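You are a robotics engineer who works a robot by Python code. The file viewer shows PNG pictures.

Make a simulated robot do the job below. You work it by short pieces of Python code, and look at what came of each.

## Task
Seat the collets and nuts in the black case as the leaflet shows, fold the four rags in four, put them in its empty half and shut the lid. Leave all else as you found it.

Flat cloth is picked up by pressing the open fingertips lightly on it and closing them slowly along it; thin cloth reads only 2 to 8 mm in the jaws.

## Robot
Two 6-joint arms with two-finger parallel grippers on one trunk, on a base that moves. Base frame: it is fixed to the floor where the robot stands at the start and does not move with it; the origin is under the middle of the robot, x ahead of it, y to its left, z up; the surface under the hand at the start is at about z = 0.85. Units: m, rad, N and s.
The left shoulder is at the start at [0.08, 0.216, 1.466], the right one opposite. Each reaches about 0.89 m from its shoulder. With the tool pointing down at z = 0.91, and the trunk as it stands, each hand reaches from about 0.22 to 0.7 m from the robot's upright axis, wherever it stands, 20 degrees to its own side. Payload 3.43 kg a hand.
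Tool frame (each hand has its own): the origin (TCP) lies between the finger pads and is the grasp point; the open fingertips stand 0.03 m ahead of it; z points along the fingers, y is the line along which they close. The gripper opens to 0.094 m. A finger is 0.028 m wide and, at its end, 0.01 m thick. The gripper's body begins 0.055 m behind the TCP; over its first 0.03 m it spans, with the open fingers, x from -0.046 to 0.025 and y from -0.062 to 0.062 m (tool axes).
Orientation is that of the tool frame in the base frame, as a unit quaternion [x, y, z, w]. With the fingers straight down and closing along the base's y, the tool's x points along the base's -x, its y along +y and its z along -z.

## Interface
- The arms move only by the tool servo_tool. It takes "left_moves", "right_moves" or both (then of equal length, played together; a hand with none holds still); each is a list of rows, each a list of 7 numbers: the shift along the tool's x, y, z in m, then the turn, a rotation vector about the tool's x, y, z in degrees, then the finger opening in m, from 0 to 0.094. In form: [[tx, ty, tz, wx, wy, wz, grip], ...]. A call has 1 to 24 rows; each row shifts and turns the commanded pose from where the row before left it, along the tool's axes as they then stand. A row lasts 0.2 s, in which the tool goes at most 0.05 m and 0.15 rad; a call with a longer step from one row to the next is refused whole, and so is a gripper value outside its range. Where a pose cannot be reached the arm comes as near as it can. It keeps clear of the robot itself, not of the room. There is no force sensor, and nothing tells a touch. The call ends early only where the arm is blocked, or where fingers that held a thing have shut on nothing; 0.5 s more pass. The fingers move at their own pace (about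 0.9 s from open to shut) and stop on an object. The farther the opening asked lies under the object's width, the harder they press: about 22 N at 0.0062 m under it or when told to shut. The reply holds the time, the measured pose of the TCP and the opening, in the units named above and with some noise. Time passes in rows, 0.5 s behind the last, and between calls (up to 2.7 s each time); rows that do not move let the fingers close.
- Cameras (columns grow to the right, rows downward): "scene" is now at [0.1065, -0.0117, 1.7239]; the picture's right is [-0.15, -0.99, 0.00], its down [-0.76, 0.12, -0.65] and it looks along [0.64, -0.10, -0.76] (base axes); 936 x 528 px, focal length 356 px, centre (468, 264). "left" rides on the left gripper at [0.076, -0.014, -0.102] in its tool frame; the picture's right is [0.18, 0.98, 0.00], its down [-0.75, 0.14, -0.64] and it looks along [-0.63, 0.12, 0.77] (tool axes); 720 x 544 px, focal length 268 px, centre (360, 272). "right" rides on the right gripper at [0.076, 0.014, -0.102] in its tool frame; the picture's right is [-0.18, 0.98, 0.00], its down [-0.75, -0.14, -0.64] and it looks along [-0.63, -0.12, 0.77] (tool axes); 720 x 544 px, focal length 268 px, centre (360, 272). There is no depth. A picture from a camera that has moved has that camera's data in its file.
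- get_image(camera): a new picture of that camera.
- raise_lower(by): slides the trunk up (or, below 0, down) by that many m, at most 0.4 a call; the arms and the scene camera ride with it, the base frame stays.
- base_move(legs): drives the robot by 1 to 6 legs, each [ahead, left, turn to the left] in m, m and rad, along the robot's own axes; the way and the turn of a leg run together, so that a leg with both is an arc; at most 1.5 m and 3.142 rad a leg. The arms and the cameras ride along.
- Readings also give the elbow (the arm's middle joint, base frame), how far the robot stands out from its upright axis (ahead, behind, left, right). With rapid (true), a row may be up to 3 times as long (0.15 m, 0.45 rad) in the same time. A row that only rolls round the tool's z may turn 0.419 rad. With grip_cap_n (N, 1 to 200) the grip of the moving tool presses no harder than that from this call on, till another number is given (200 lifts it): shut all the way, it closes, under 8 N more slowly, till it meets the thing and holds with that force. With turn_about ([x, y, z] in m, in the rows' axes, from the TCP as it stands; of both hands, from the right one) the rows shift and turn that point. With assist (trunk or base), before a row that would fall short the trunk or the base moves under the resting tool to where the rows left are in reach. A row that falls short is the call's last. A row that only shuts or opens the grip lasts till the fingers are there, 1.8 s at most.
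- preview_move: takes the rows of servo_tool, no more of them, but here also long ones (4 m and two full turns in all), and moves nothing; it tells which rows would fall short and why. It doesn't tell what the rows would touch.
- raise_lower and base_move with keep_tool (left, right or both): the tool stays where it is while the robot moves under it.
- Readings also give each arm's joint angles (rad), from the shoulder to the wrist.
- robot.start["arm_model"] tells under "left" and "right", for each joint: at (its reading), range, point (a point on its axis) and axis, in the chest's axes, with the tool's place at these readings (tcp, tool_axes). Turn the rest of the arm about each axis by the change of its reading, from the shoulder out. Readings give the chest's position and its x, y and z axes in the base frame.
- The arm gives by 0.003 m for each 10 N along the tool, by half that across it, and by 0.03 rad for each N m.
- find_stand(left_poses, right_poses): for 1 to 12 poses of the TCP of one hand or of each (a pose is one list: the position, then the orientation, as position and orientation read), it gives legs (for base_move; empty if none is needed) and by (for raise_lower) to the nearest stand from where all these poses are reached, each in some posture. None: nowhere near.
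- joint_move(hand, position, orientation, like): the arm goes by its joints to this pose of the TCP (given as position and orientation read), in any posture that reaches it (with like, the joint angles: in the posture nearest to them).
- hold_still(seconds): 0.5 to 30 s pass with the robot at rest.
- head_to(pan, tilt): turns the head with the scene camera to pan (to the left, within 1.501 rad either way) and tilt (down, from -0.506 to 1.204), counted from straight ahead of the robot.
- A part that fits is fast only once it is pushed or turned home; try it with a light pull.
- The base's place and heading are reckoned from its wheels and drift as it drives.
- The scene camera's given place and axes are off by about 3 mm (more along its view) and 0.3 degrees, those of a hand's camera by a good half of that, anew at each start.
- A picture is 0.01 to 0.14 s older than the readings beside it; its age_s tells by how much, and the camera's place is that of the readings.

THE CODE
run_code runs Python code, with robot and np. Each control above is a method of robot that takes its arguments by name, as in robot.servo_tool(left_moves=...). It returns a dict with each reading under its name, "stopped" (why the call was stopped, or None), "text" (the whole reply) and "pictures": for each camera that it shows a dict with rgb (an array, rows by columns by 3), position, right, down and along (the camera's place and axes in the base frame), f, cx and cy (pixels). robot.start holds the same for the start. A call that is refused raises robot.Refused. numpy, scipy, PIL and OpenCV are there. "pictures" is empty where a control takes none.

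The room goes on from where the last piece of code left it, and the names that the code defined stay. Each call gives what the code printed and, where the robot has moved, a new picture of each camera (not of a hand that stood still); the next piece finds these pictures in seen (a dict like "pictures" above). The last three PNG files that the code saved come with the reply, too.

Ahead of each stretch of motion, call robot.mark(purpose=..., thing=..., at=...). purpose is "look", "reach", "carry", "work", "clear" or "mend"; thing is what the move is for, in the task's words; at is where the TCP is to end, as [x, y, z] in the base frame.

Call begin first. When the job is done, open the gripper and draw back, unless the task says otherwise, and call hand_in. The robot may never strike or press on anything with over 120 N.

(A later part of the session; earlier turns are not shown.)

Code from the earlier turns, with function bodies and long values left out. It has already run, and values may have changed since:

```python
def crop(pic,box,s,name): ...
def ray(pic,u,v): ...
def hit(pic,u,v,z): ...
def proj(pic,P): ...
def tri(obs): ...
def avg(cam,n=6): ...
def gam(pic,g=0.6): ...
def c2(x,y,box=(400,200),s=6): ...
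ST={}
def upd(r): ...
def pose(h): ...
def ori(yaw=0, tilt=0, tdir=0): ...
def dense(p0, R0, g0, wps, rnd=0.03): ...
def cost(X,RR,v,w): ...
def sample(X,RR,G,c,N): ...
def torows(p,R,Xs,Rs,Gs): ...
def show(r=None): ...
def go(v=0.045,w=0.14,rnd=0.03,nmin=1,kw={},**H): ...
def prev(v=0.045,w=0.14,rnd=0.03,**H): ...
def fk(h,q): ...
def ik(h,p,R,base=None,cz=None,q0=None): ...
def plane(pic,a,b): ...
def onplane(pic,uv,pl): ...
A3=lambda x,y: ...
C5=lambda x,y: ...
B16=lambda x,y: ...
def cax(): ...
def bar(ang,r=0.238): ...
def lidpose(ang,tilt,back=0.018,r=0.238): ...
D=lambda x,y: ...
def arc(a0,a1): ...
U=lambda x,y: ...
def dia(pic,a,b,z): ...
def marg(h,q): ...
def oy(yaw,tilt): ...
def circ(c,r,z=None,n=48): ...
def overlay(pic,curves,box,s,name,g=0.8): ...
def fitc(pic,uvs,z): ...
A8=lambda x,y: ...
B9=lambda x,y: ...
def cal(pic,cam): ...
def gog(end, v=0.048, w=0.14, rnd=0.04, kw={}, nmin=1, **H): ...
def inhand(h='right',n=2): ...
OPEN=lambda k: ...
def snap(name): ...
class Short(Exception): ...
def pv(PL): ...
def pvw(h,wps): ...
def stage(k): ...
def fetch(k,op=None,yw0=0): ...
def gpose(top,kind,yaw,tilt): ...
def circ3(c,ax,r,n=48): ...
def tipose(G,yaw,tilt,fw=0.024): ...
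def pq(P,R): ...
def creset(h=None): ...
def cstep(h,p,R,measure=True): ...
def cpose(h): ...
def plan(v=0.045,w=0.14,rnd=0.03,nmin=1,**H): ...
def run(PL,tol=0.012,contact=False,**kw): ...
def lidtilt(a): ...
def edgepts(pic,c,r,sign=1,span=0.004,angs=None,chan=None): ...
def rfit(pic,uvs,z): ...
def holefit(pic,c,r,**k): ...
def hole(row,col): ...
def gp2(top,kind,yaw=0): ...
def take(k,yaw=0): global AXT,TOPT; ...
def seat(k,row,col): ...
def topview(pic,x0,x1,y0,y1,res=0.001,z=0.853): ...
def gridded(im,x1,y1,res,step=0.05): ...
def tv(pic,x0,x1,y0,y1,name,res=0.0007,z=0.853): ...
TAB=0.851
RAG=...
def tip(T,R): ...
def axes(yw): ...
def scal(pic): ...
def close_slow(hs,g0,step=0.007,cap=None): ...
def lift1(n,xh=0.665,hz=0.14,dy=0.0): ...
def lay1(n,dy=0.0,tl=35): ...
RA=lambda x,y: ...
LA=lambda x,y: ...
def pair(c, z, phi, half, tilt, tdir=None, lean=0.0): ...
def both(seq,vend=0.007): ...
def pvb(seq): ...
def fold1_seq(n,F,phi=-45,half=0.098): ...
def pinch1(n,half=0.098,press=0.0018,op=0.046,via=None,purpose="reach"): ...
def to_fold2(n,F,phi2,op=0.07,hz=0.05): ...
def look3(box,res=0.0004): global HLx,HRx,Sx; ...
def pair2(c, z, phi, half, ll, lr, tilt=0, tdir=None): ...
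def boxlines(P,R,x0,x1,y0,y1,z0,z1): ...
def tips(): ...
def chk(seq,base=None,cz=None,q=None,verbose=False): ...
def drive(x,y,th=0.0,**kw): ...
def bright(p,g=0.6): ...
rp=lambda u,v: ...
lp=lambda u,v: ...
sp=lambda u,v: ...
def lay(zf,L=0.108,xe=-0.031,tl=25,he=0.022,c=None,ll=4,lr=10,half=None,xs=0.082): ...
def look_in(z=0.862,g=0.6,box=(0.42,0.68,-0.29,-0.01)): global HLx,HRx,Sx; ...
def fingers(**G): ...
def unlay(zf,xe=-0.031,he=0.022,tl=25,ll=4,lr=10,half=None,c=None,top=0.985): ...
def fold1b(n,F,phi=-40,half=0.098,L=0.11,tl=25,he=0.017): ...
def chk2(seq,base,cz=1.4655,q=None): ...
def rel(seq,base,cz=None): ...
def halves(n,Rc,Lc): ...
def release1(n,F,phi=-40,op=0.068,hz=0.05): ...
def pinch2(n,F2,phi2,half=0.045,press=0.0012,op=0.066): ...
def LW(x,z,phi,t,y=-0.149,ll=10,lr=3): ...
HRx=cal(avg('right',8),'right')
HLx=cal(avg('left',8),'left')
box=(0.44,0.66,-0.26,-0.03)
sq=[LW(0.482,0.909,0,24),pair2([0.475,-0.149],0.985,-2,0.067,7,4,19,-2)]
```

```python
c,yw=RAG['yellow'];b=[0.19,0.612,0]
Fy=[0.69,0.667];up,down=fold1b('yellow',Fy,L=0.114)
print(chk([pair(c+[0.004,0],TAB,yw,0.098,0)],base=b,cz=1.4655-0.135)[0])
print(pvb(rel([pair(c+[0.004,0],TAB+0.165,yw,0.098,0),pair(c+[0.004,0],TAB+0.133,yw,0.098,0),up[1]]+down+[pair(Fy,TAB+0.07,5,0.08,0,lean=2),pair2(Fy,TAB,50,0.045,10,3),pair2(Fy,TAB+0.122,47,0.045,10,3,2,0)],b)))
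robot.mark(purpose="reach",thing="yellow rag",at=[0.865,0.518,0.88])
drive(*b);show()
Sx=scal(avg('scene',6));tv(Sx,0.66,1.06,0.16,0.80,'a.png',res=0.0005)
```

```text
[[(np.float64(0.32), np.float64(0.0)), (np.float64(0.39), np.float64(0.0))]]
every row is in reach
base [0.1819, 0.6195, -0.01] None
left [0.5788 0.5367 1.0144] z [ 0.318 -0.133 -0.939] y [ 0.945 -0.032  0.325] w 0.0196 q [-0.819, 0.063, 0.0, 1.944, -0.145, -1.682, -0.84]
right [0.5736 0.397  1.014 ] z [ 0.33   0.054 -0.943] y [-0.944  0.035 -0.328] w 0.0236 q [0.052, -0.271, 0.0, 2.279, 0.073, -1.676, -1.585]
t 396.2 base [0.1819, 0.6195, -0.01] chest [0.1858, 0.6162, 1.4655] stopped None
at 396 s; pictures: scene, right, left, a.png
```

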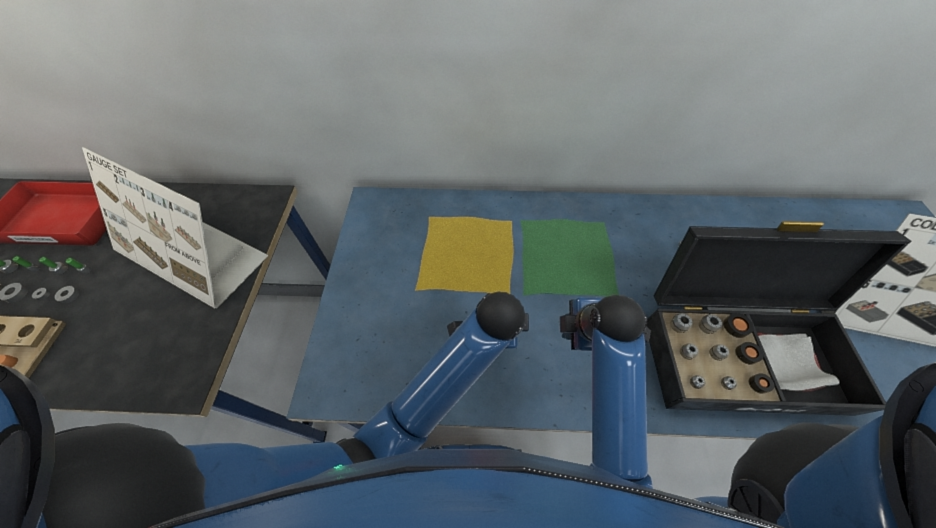

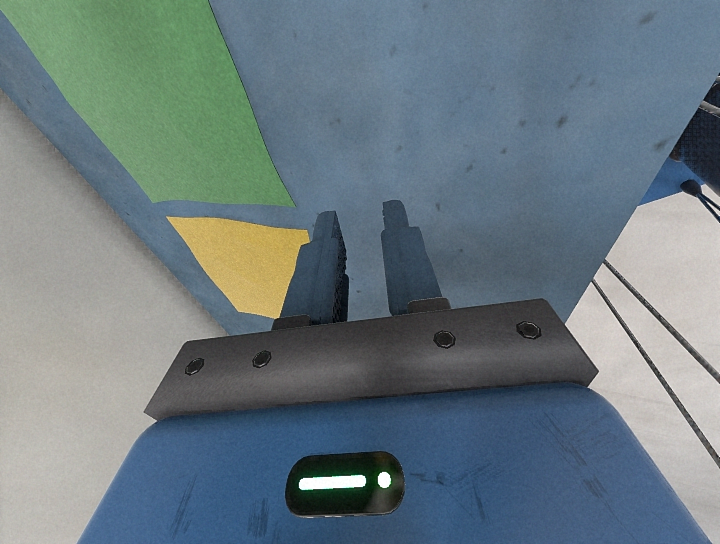

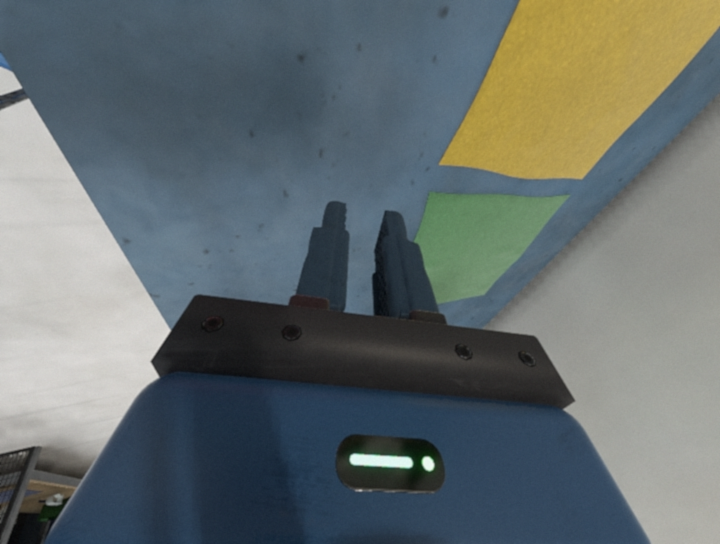

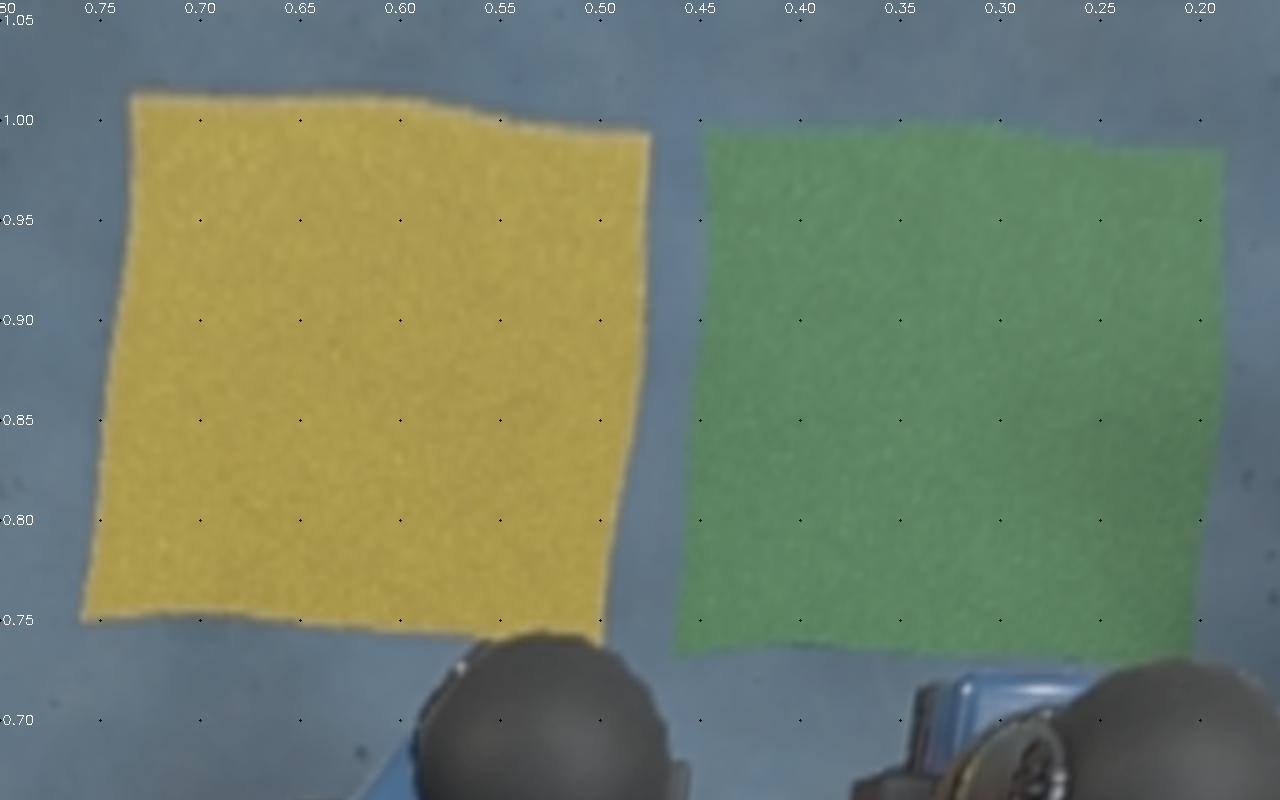

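```python
RAG['yellow']=(np.array([0.873,0.617]),-4.5);c,yw=RAG['yellow']
for dz in(0.14,0.16,0.18): print(dz,chk([pair(c+[0.003,0],TAB-0.002,yw,0.098,0)],cz=1.4655-dz)[0],pvb(rel([pair(c,TAB+0.1,yw,0.098,0),pair(c+[0.003,0],TAB-0.002,yw,0.098,0)],ST['robot x, y, heading'],1.4655-dz)))
```

```text
0.14 [[(np.float64(0.17), np.float64(0.0)), (np.float64(0.34), np.float64(0.0))]] every row is in reach
0.16 [[(np.float64(0.29), np.float64(0.0)), (np.float64(0.37), np.float64(0.0))]] right hand would fall short: row 1 (row 1: joint 5 at its end (1 is at the shoulder); short by 0.149 m and 0.157 rad; another posture of the arm reaches the last pose; with assist the robot looks for a place from which the rows are in reach)
0.18 [[(np.float64(0.36), np.float64(0.0)), (np.float64(0.31), np.float64(0.0))]] right hand would fall short: row 1 (row 1: joint 5 at its end (1 is at the shoulder); short by 0.185 m and 0.192 rad; another posture of the arm reaches the last pose; with assist the robot looks for a place from which the rows are in reach)
at 396 s; pictures: scene
```

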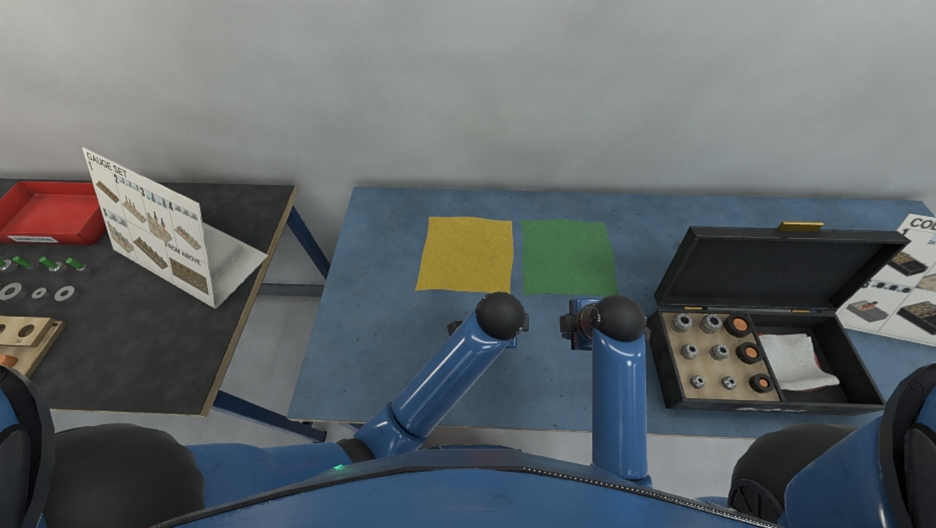

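```python
def trunk(by,**kw):
    r=upd(robot.raise_lower(by=float(by),**kw));creset();print('chest',ST['chest position'],r['stopped']);return r
DZ=0.145
V=pair([0.76,0.565],1.005,yw,0.088,13,0,lean=2);G=pair(c,TAB+DZ+0.04,yw,0.098,0)
print(chk([V,G])[0])
robot.mark(purpose="reach",thing="yellow rag",at=list(map(float,G['right'][0]-[0,0,DZ+0.04])))
go(**{h:[(*V[h],0.035),(*G[h],0.046,0.012)] for h in G})
trunk(-DZ);show()
look3((0.70,1.05,0.44,0.80),res=0.0005)
```

```text
[[(np.float64(0.27), np.float64(0.0)), (np.float64(0.22), np.float64(0.0))], [(np.float64(0.32), np.float64(0.0)), (np.float64(0.27), np.float64(0.0))]]
chest [0.1859, 0.6182, 1.3202] None
left [0.8812 0.7161 0.9216] z [ 0.003 -0.    -1.   ] y [ 0.997 -0.082  0.003] w 0.0456 q [-0.182, 0.89, 0.0, 0.815, -0.002, -1.703, -1.464]
right [0.8661 0.5211 0.922 ] z [ 0.003 -0.003 -1.   ] y [-0.997  0.078 -0.003] w 0.0456 q [-0.204, 0.838, 0.0, 0.916, -0.003, -1.752, -1.297]
t 401.1 base [0.1819, 0.6197, -0.01] chest [0.1859, 0.6182, 1.3202] stopped None
at 401 s; pictures: scene, right, left, a.png, b.png, c.png
```

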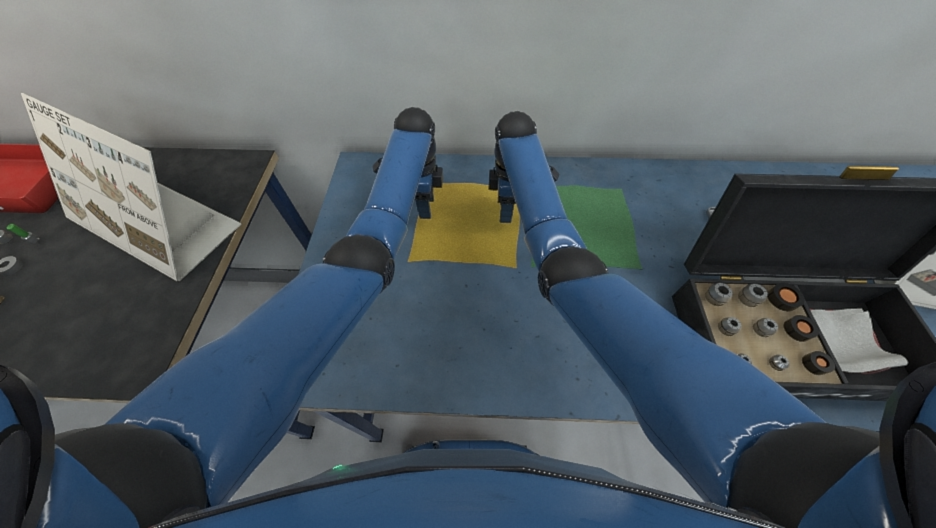

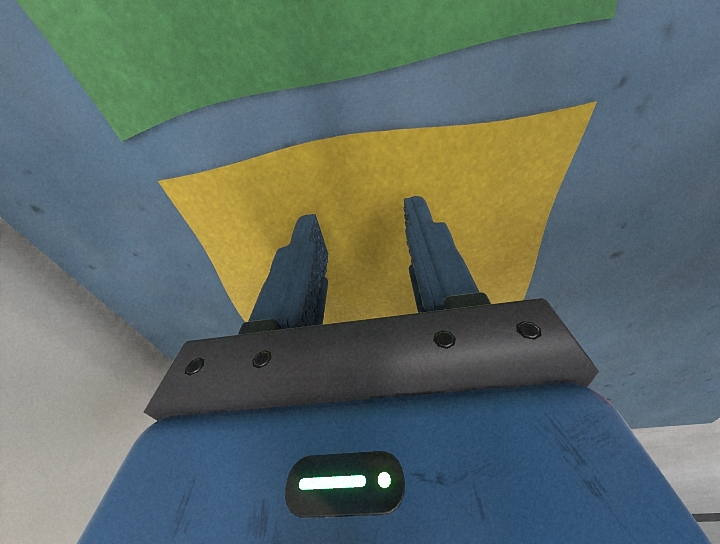

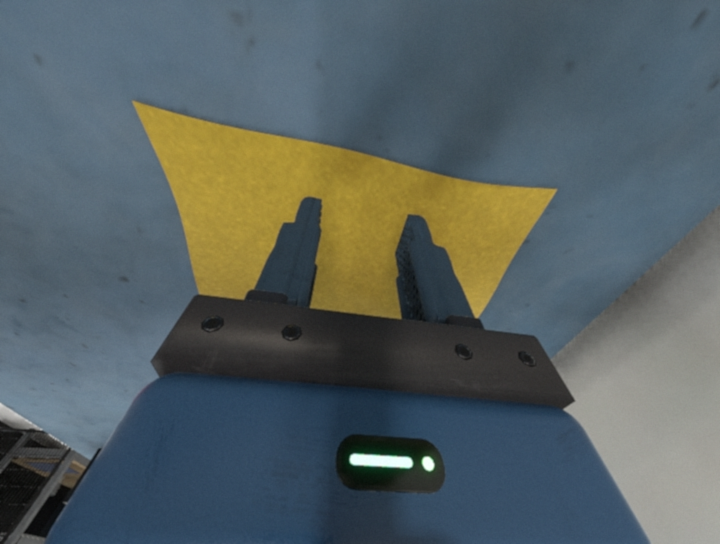

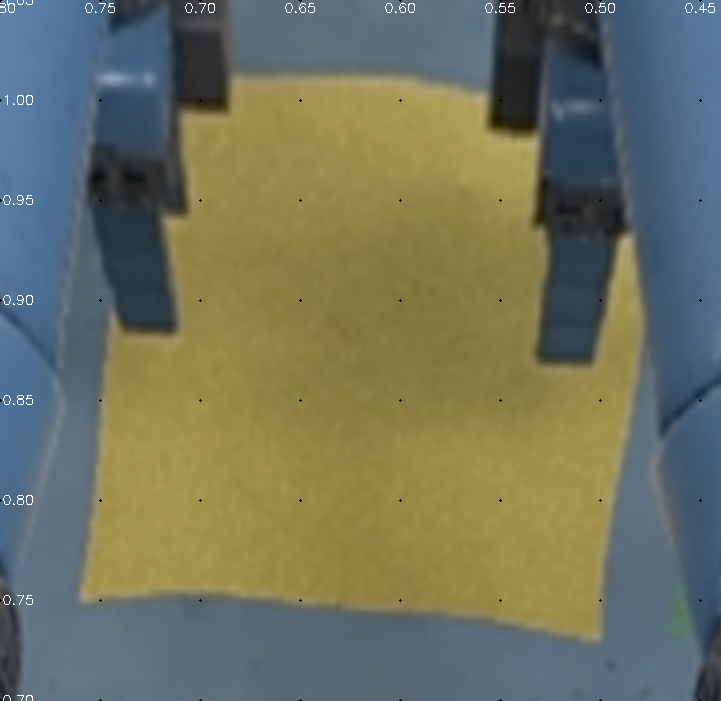

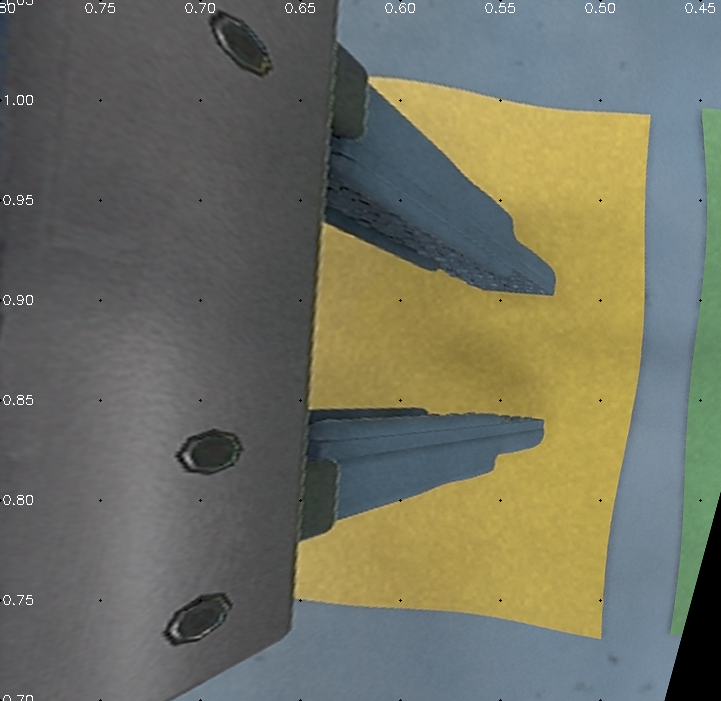

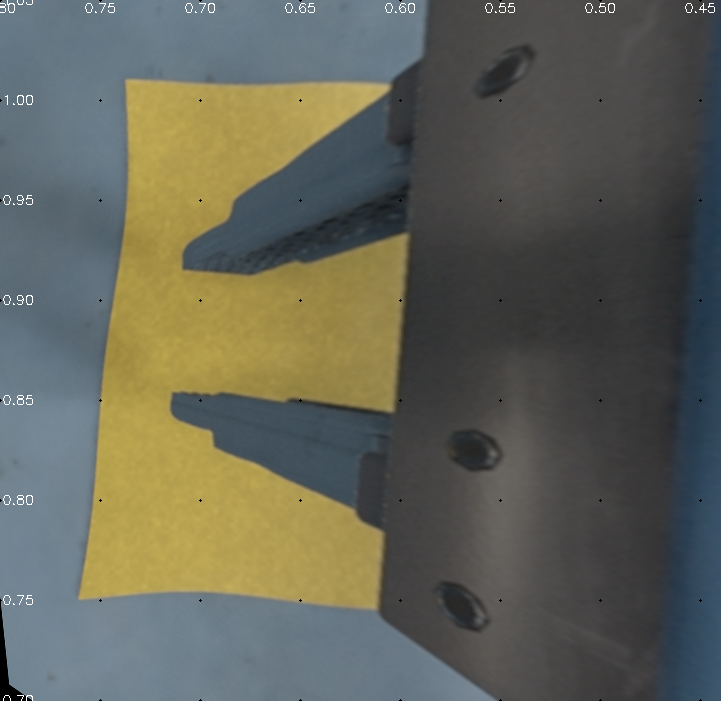

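```python
def pinch1b(n,half=0.098,press=0.0018,op=0.046):
    c,yw=RAG[n];G=pair(c,TAB-press,yw,half,0)
    robot.mark(purpose="reach",thing=n+" rag",at=list(map(float,G['right'][0])))
    go(**{h:[(*G[h],op,0.004)] for h in G},kw=dict(contact=True));print('press',{h:np.round(pose(h)[0]-G[h][0],4) for h in G})
    robot.mark(purpose="work",thing=n+" rag",at=list(map(float,G['right'][0])))
    close_slow(('left','right'),op,cap=22)
RAG['yellow']=(np.array([0.873,0.618]),-4.1)
pinch1b('yellow');show()
```

```text
press {'left': array([-0.0012, -0.0005,  0.0025]), 'right': array([-0.0008, -0.0001,  0.0026])}
closed [0.0024, 0.0023] None
left [0.8803 0.7148 0.8816] z [ 0.     0.003 -1.   ] y [ 0.998 -0.066 -0.   ] w 0.0024 q [-0.183, 0.908, 0.0, 0.654, -0.002, -1.564, -1.445]
right [0.8653 0.5202 0.8819] z [-0.001  0.001 -1.   ] y [-0.997  0.073  0.001] w 0.0023 q [-0.201, 0.841, 0.0, 0.784, 0.002, -1.627, -1.304]
t 406.2 base [0.1819, 0.6197, -0.01] chest [0.1846, 0.6184, 1.3201] stopped None
at 406 s; pictures: scene, right, left
```

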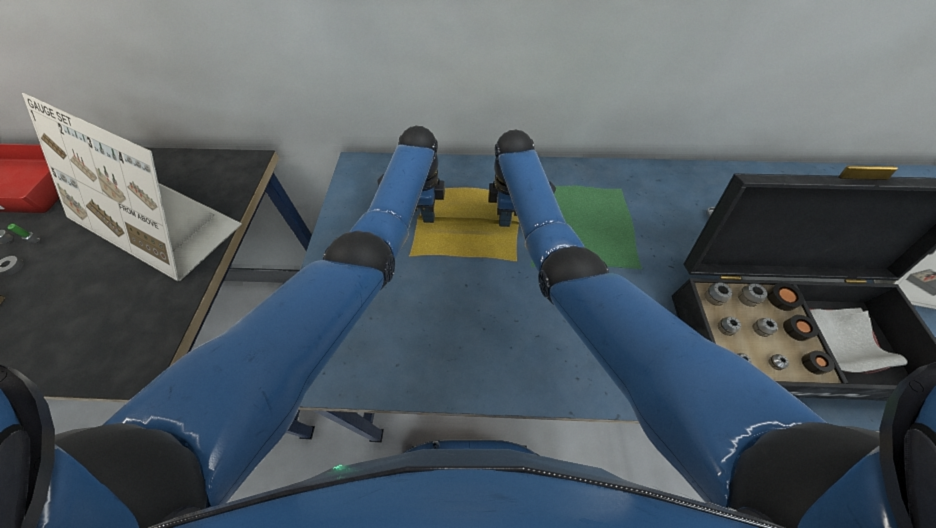

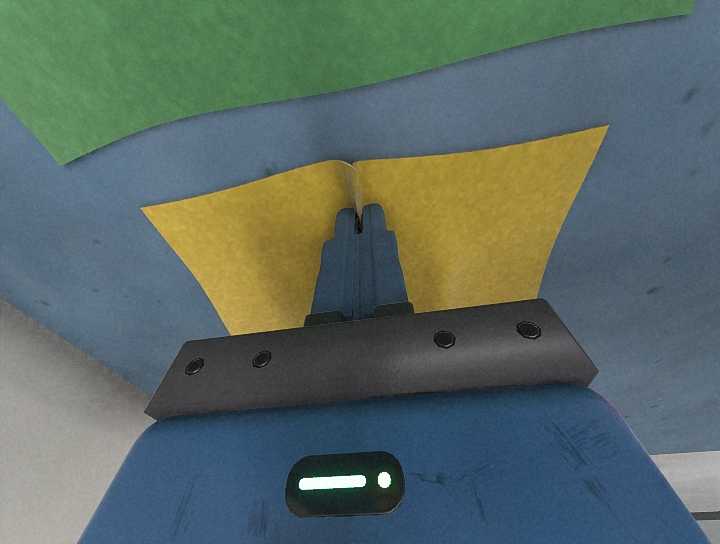

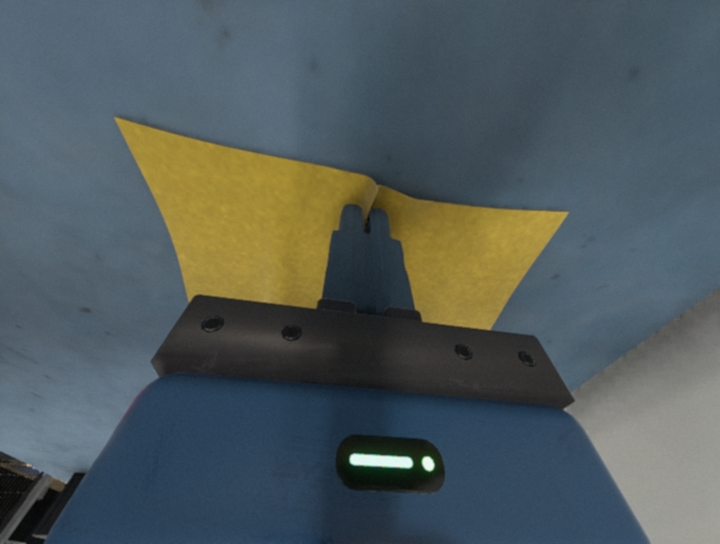

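```python
halves('yellow',[(140,208),(609,125)],[(569,212),(114,117)])
Fy=[0.682,0.672];up,down=fold1b('yellow',Fy,L=0.113)
robot.mark(purpose="work",thing="yellow rag",at=list(map(float,down[-1]['right'][0])))
trunk(1.4655-ST['chest position'][2])
print([ST[h+'_gripper_width'] for h in('left','right')],tips())
sq=[up[1]]+down
H=both(sq,0.006)
for h in H: H[h][1]=(*H[h][1][:2],None,0.010)
go(**H,v=0.032,w=0.12,rnd=0.02);show()
look3((0.50,0.86,0.48,0.88),res=0.0005)
```

```text
right [array([ 0.1139, -0.0349]), array([-0.1142, -0.0314])]
left [array([0.1083, 0.0324]), array([-0.1163,  0.035 ])]
chest [0.1865, 0.6181, 1.4651] None
[0.0023, 0.0023] {'left': array([0.8799, 0.7149, 0.9935]), 'right': array([0.8658, 0.5199, 0.9932])}
left [0.7006 0.7841 0.8944] z [ 0.328 -0.276 -0.903] y [ 0.689 -0.584  0.429] w 0.0024 q [0.028, 0.028, 0.0, 1.583, 0.3, -1.281, -2.334]
right [0.574  0.634  0.8955] z [ 0.325 -0.269 -0.907] y [-0.693  0.584 -0.422] w 0.0023 q [-0.876, 0.056, 0.0, 1.557, -0.435, -1.604, -0.021]
t 412.5 base [0.1819, 0.6197, -0.01] chest [0.1861, 0.6182, 1.4651] stopped None
at 412 s; pictures: scene, right, left, a.png, b.png, c.png
```

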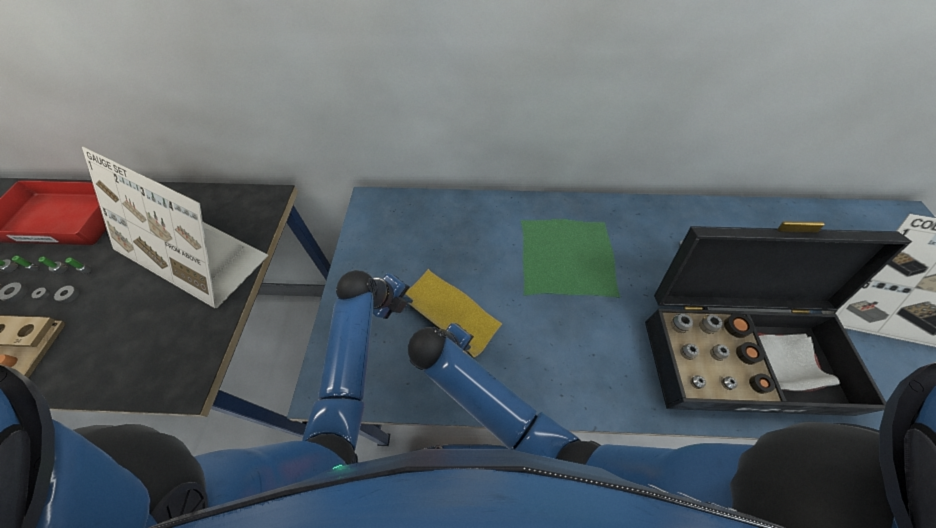

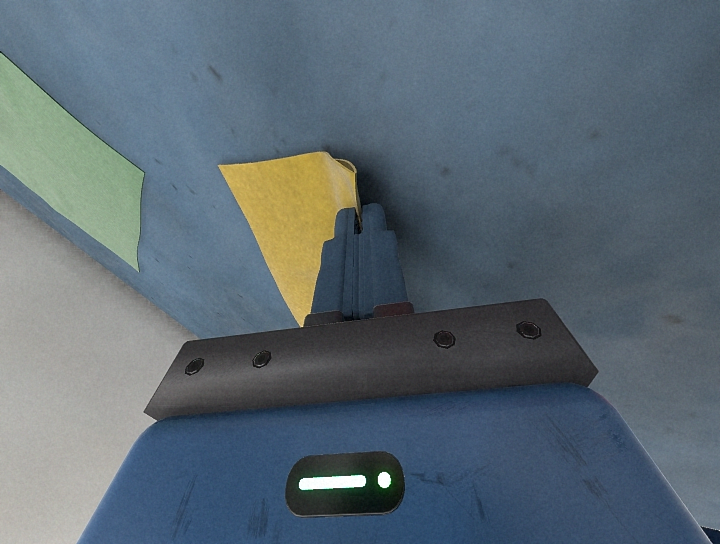

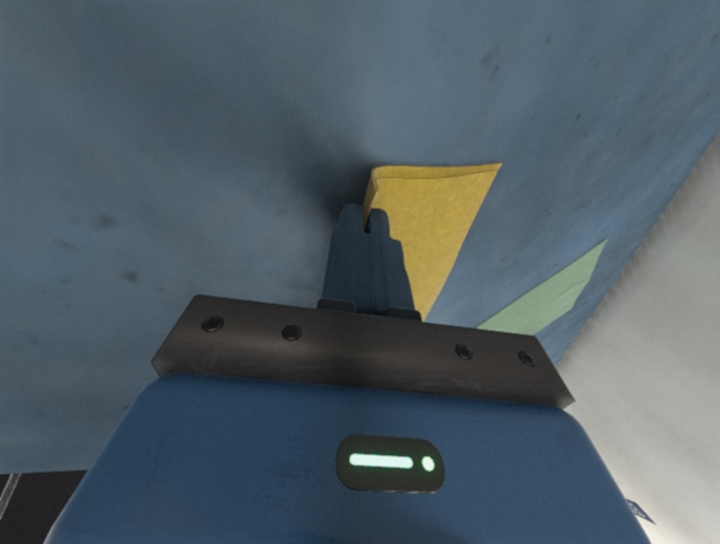

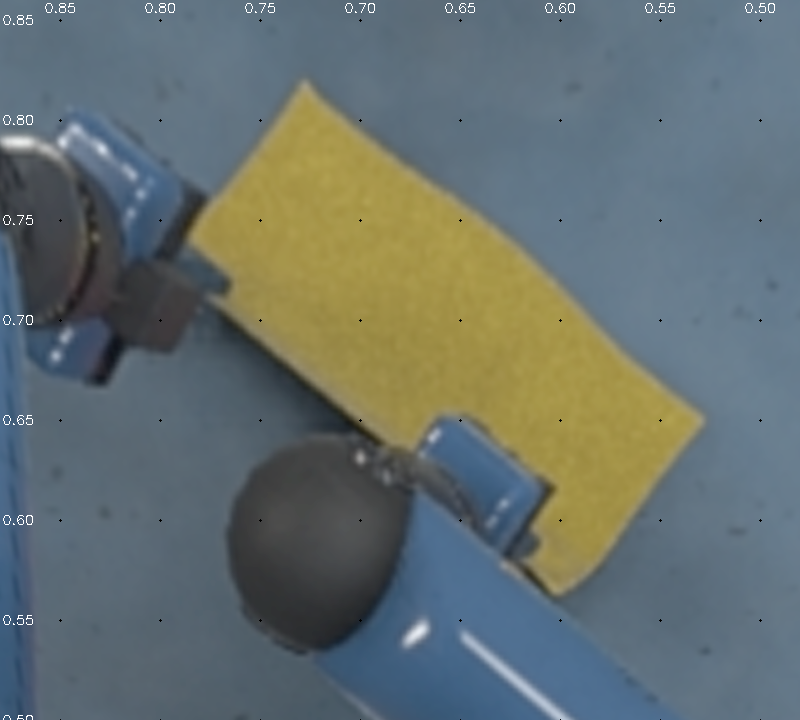

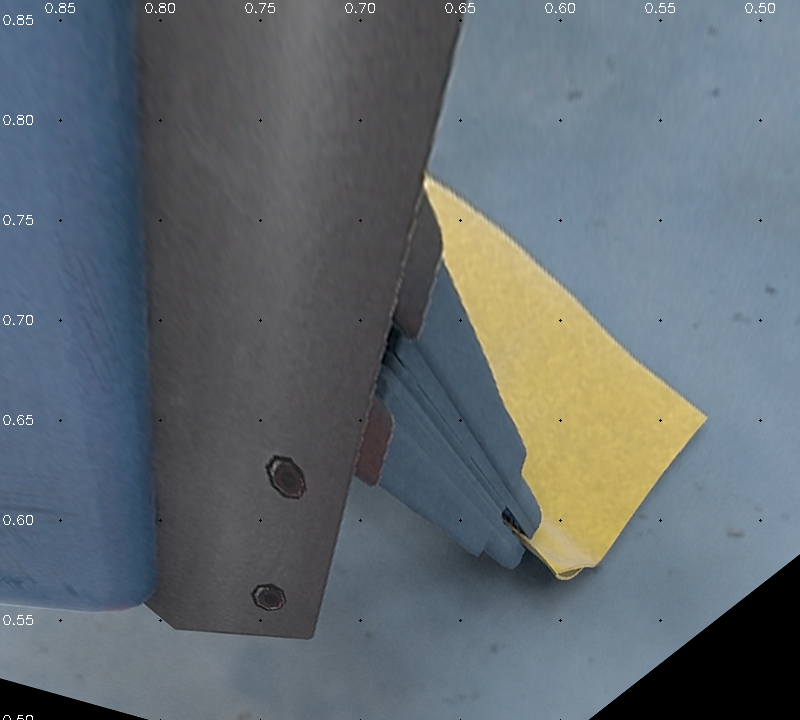

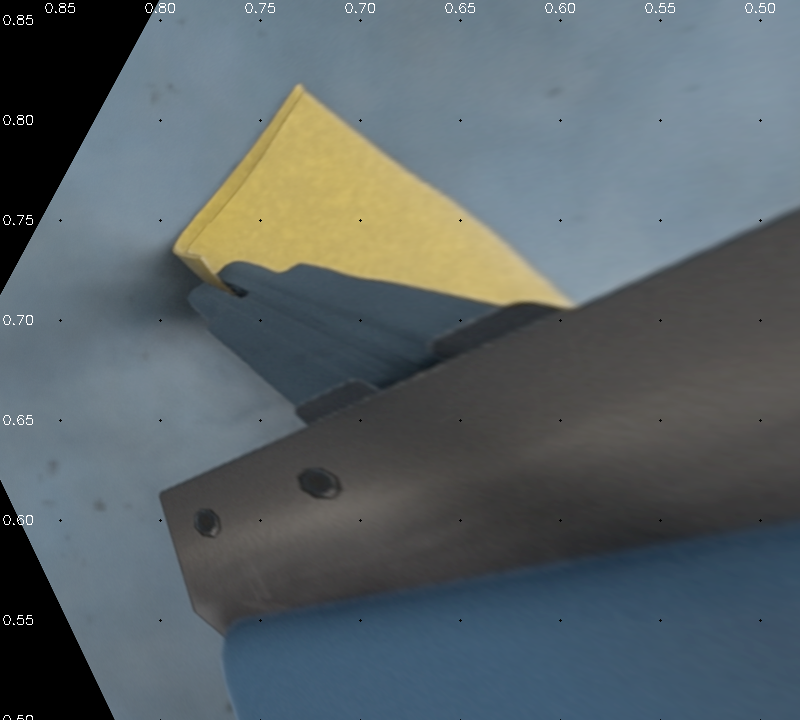

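```python
release1('yellow',Fy);show()
look3((0.50,0.86,0.48,0.88),res=0.0005)
```

```text
left [0.6349 0.712  0.9326] z [ 0.04  -0.036 -0.999] y [ 0.643  0.766 -0.002] w 0.0684 q [-0.3, 0.059, 0.0, 1.726, 0.021, -1.738, -0.387]
right [0.7307 0.6306 0.9327] z [-0.104  0.087 -0.991] y [-0.642 -0.767  0.   ] w 0.0683 q [-0.415, 0.525, 0.0, 1.056, 0.122, -1.641, -2.032]
t 416.4 base [0.1819, 0.6197, -0.01] chest [0.1859, 0.6183, 1.4651] stopped None
at 416 s; pictures: scene, right, left, a.png, b.png, c.png
```

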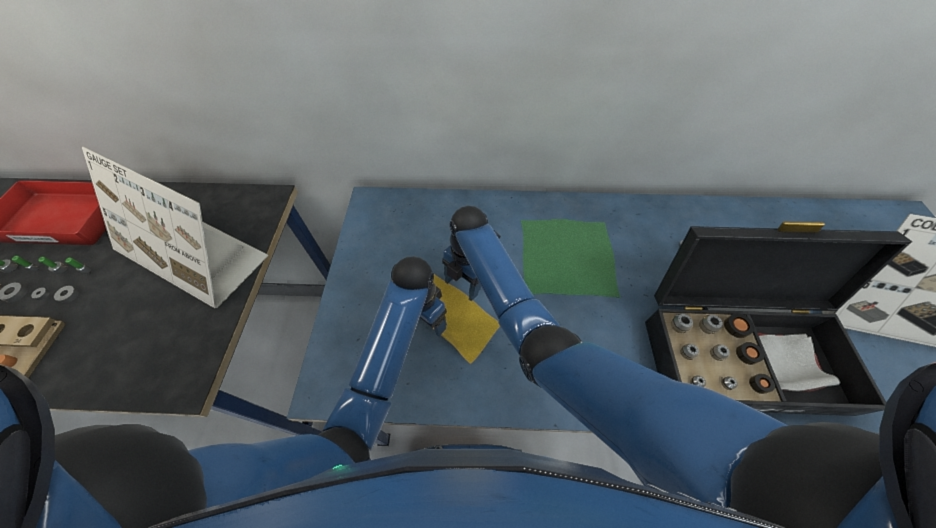

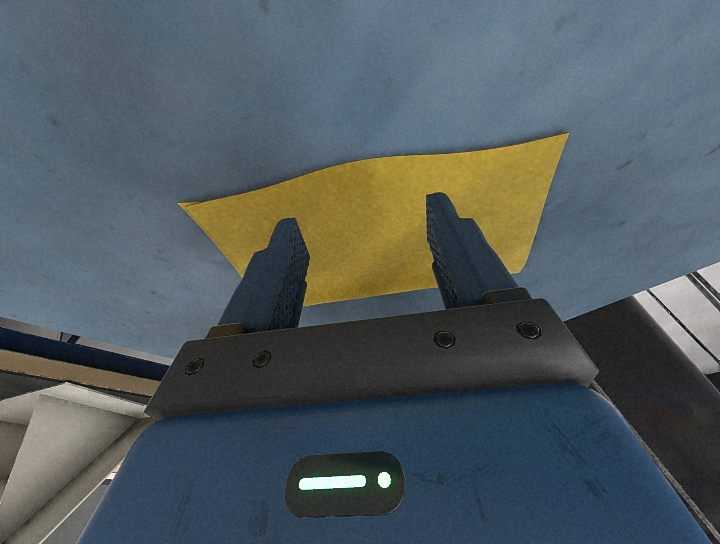

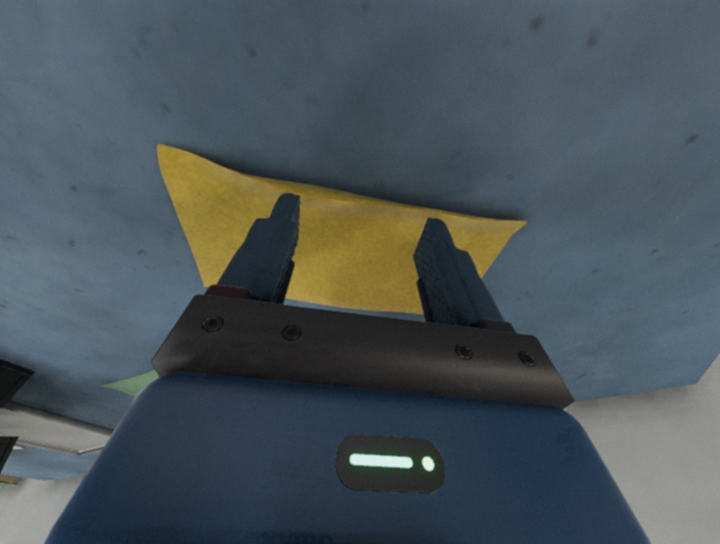

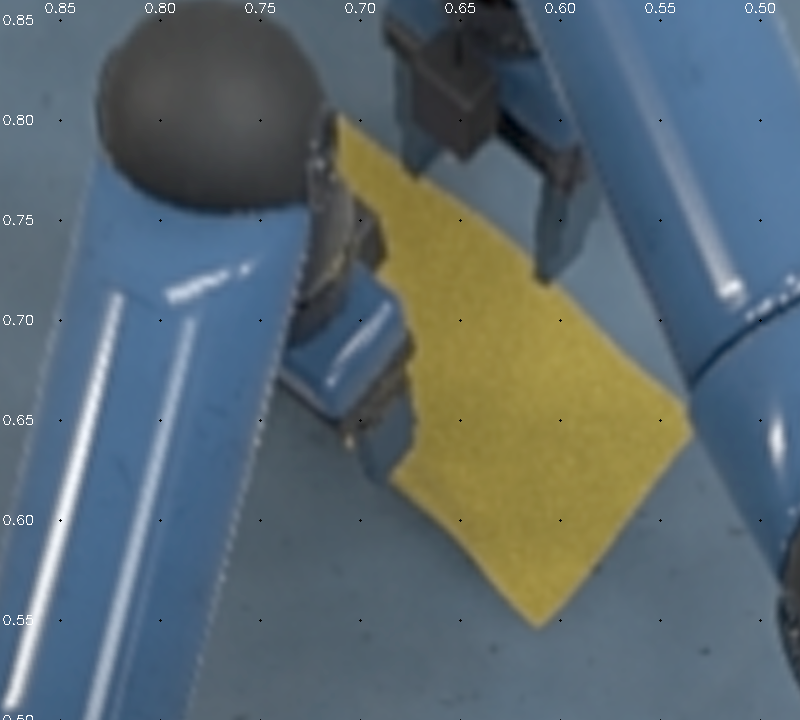

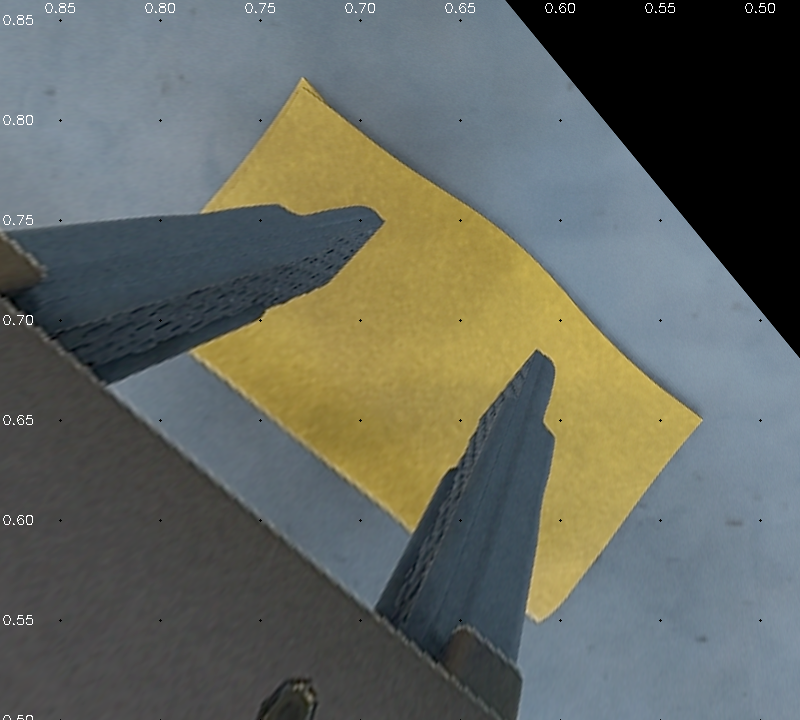

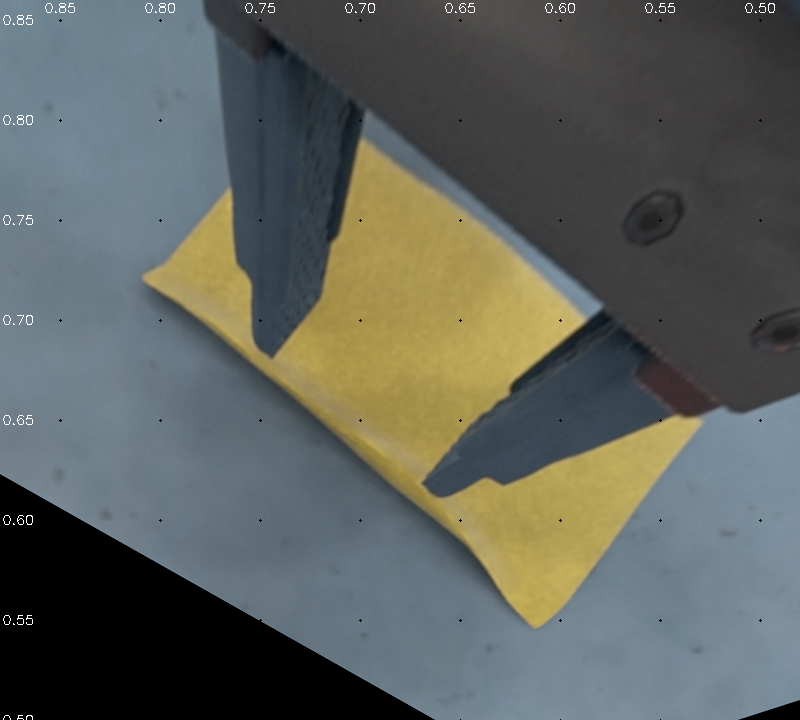

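```python
F2=np.array([0.6845,0.6715]);PHI2=50.8
pinch2('yellow',F2,PHI2);show()
HRx=cal(avg('right',6),'right');HLx=cal(avg('left',6),'left')
crop(bright(HRx,0.7),(325,170,405,250),11,'a.png');crop(bright(HLx,0.7),(325,170,405,250),11,'b.png')
```

```text
press {'left': array([-0.0002,  0.0005,  0.0018]), 'right': array([0.0001, 0.    , 0.0029])}
closed [0.0046, 0.0078] None
left [0.6454 0.7031 0.8837] z [ 0.136 -0.116 -0.984] y [ 0.63   0.776 -0.004] w 0.0046 q [-0.286, 0.03, 0.0, 1.599, 0.072, -1.464, -0.389]
right [0.7208 0.6425 0.8838] z [-0.039  0.033 -0.999] y [-0.63  -0.777 -0.001] w 0.0078 q [-0.473, 0.517, 0.0, 0.918, 0.047, -1.454, -2.002]
t 427.3 base [0.1819, 0.6197, -0.01] chest [0.1849, 0.6181, 1.4651] stopped None
at 427 s; pictures: scene, right, left, a.png, b.png
```

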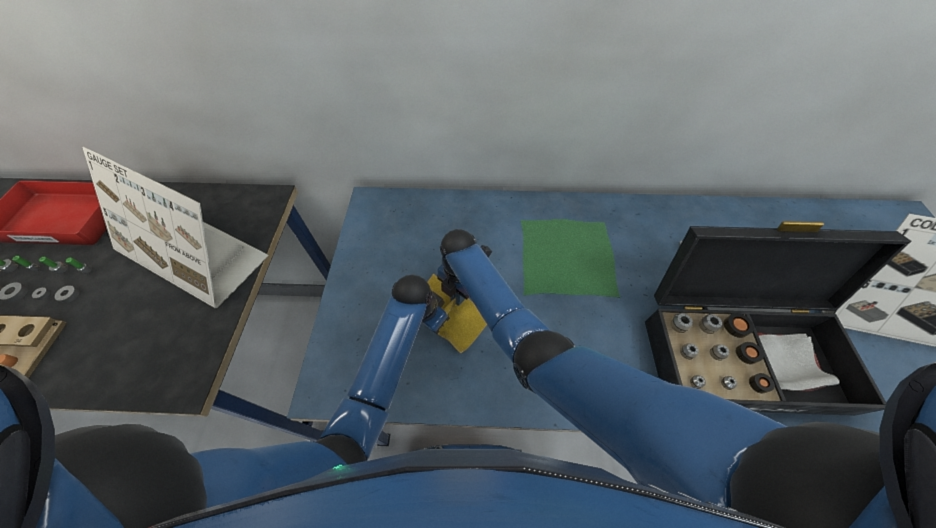

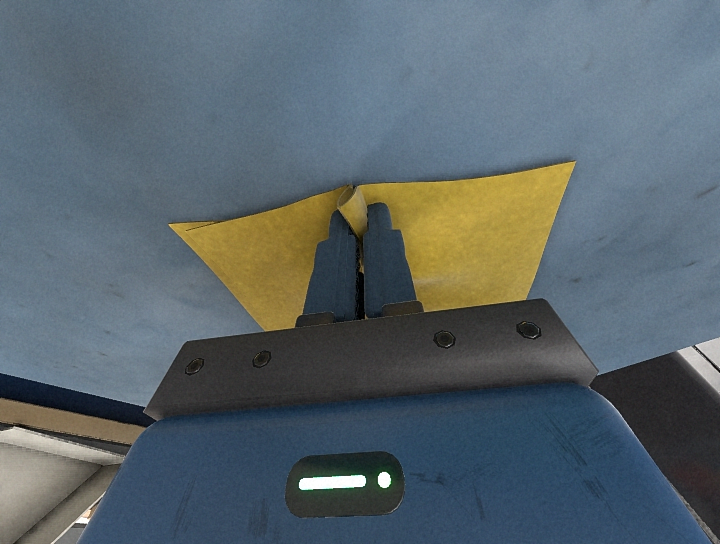

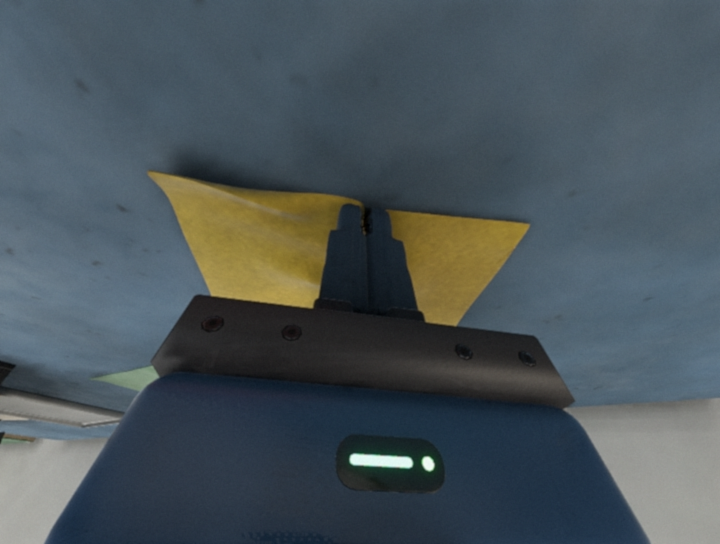

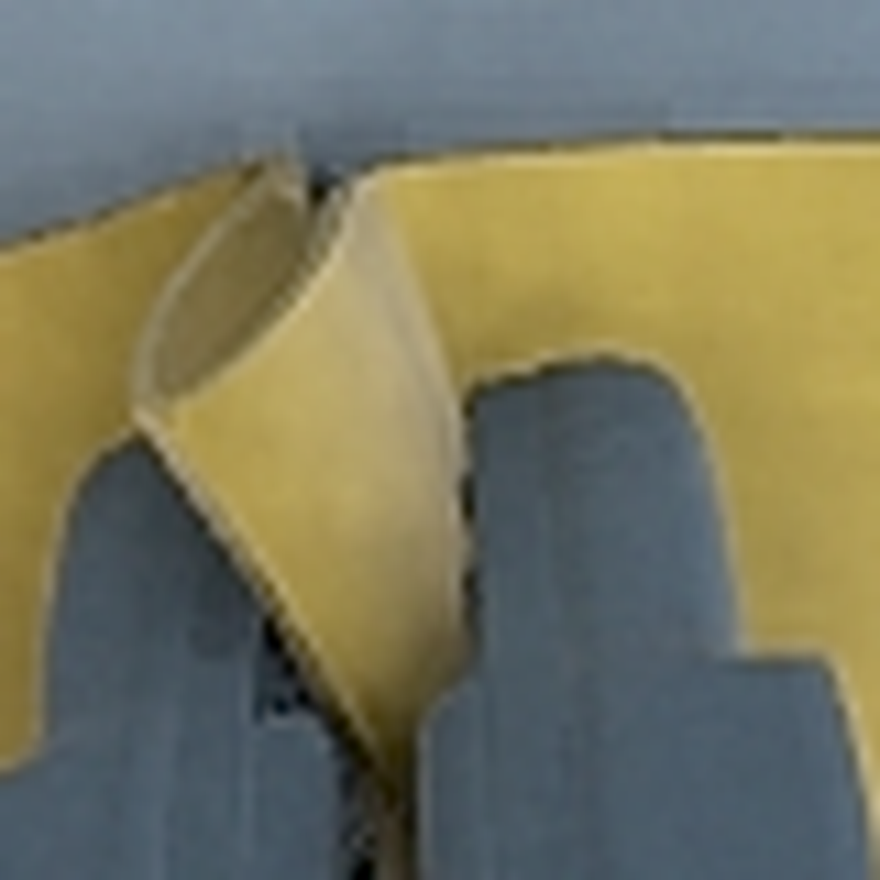

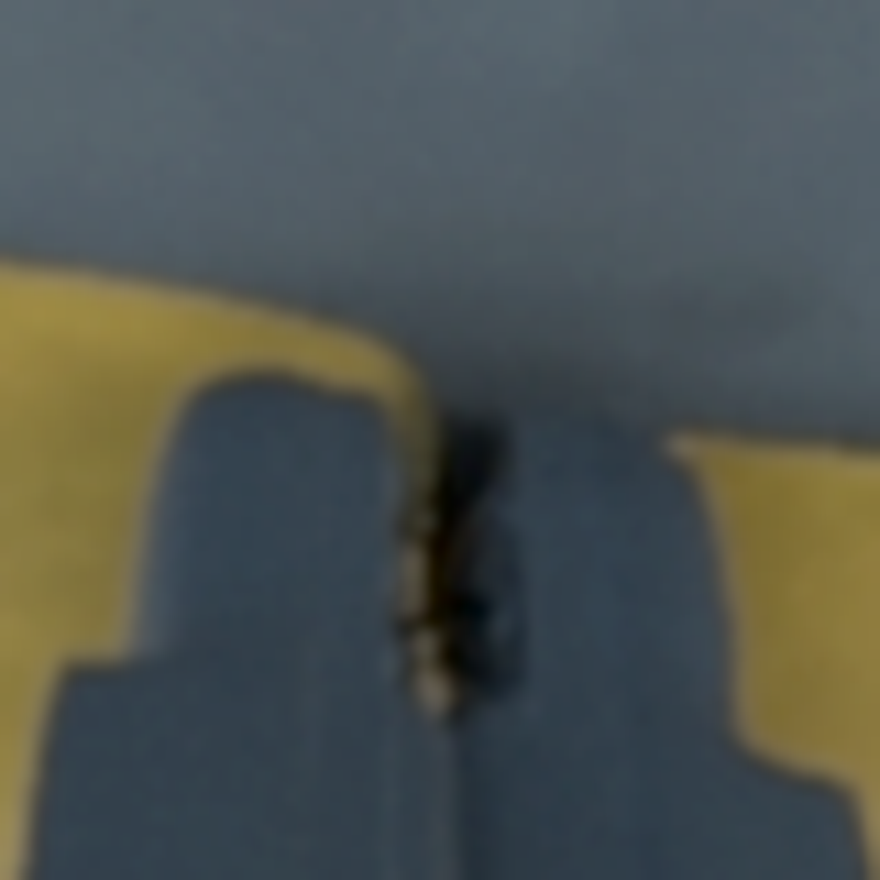

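```python
ex,ey=axes(PHI2);T=tips()
for h,P,cs in(('right',HRx,[(168,224),(186,230),(576,162)]),('left',HLx,[(530,224),(148,172)])):
    print(h,[np.round([(hit(P,*c,0.854)-T[h])@ex,(hit(P,*c,0.854)-T[h])@ey],4) for c in cs])
G=pair2(F2,TAB+0.05,PHI2,0.045,10,3)
robot.mark(purpose="work",thing="yellow rag",at=list(map(float,G['right'][0])))
go(**both([G],0.01),v=0.02);show()
HRx=cal(avg('right',6),'right');HLx=cal(avg('left',4),'left')
crop(bright(HRx,0.7),(305,140,425,260),8,'a.png');crop(bright(HRx,0.8),(200,90,560,330),2.6,'b.png');crop(bright(HLx,0.8),(170,90,530,330),2.6,'c.png')
```

```text
right [array([ 0.1073, -0.0231]), array([ 0.1   , -0.0177]), array([-0.1034, -0.0183])]
left [array([0.0895, 0.0232]), array([-0.109 ,  0.0133])]
left [0.6461 0.7034 0.9336] z [ 0.131 -0.114 -0.985] y [ 0.632  0.775 -0.006] w 0.0044 q [-0.286, 0.033, 0.0, 1.754, 0.07, -1.625, -0.379]
right [0.7209 0.6423 0.9317] z [-0.041  0.034 -0.999] y [-0.63  -0.777 -0.   ] w 0.0038 q [-0.473, 0.483, 0.0, 1.127, 0.047, -1.63, -1.993]
t 428.5 base [0.1819, 0.6197, -0.01] chest [0.1865, 0.6184, 1.4651] stopped None
at 429 s; pictures: scene, right, left, a.png, b.png, c.png
```

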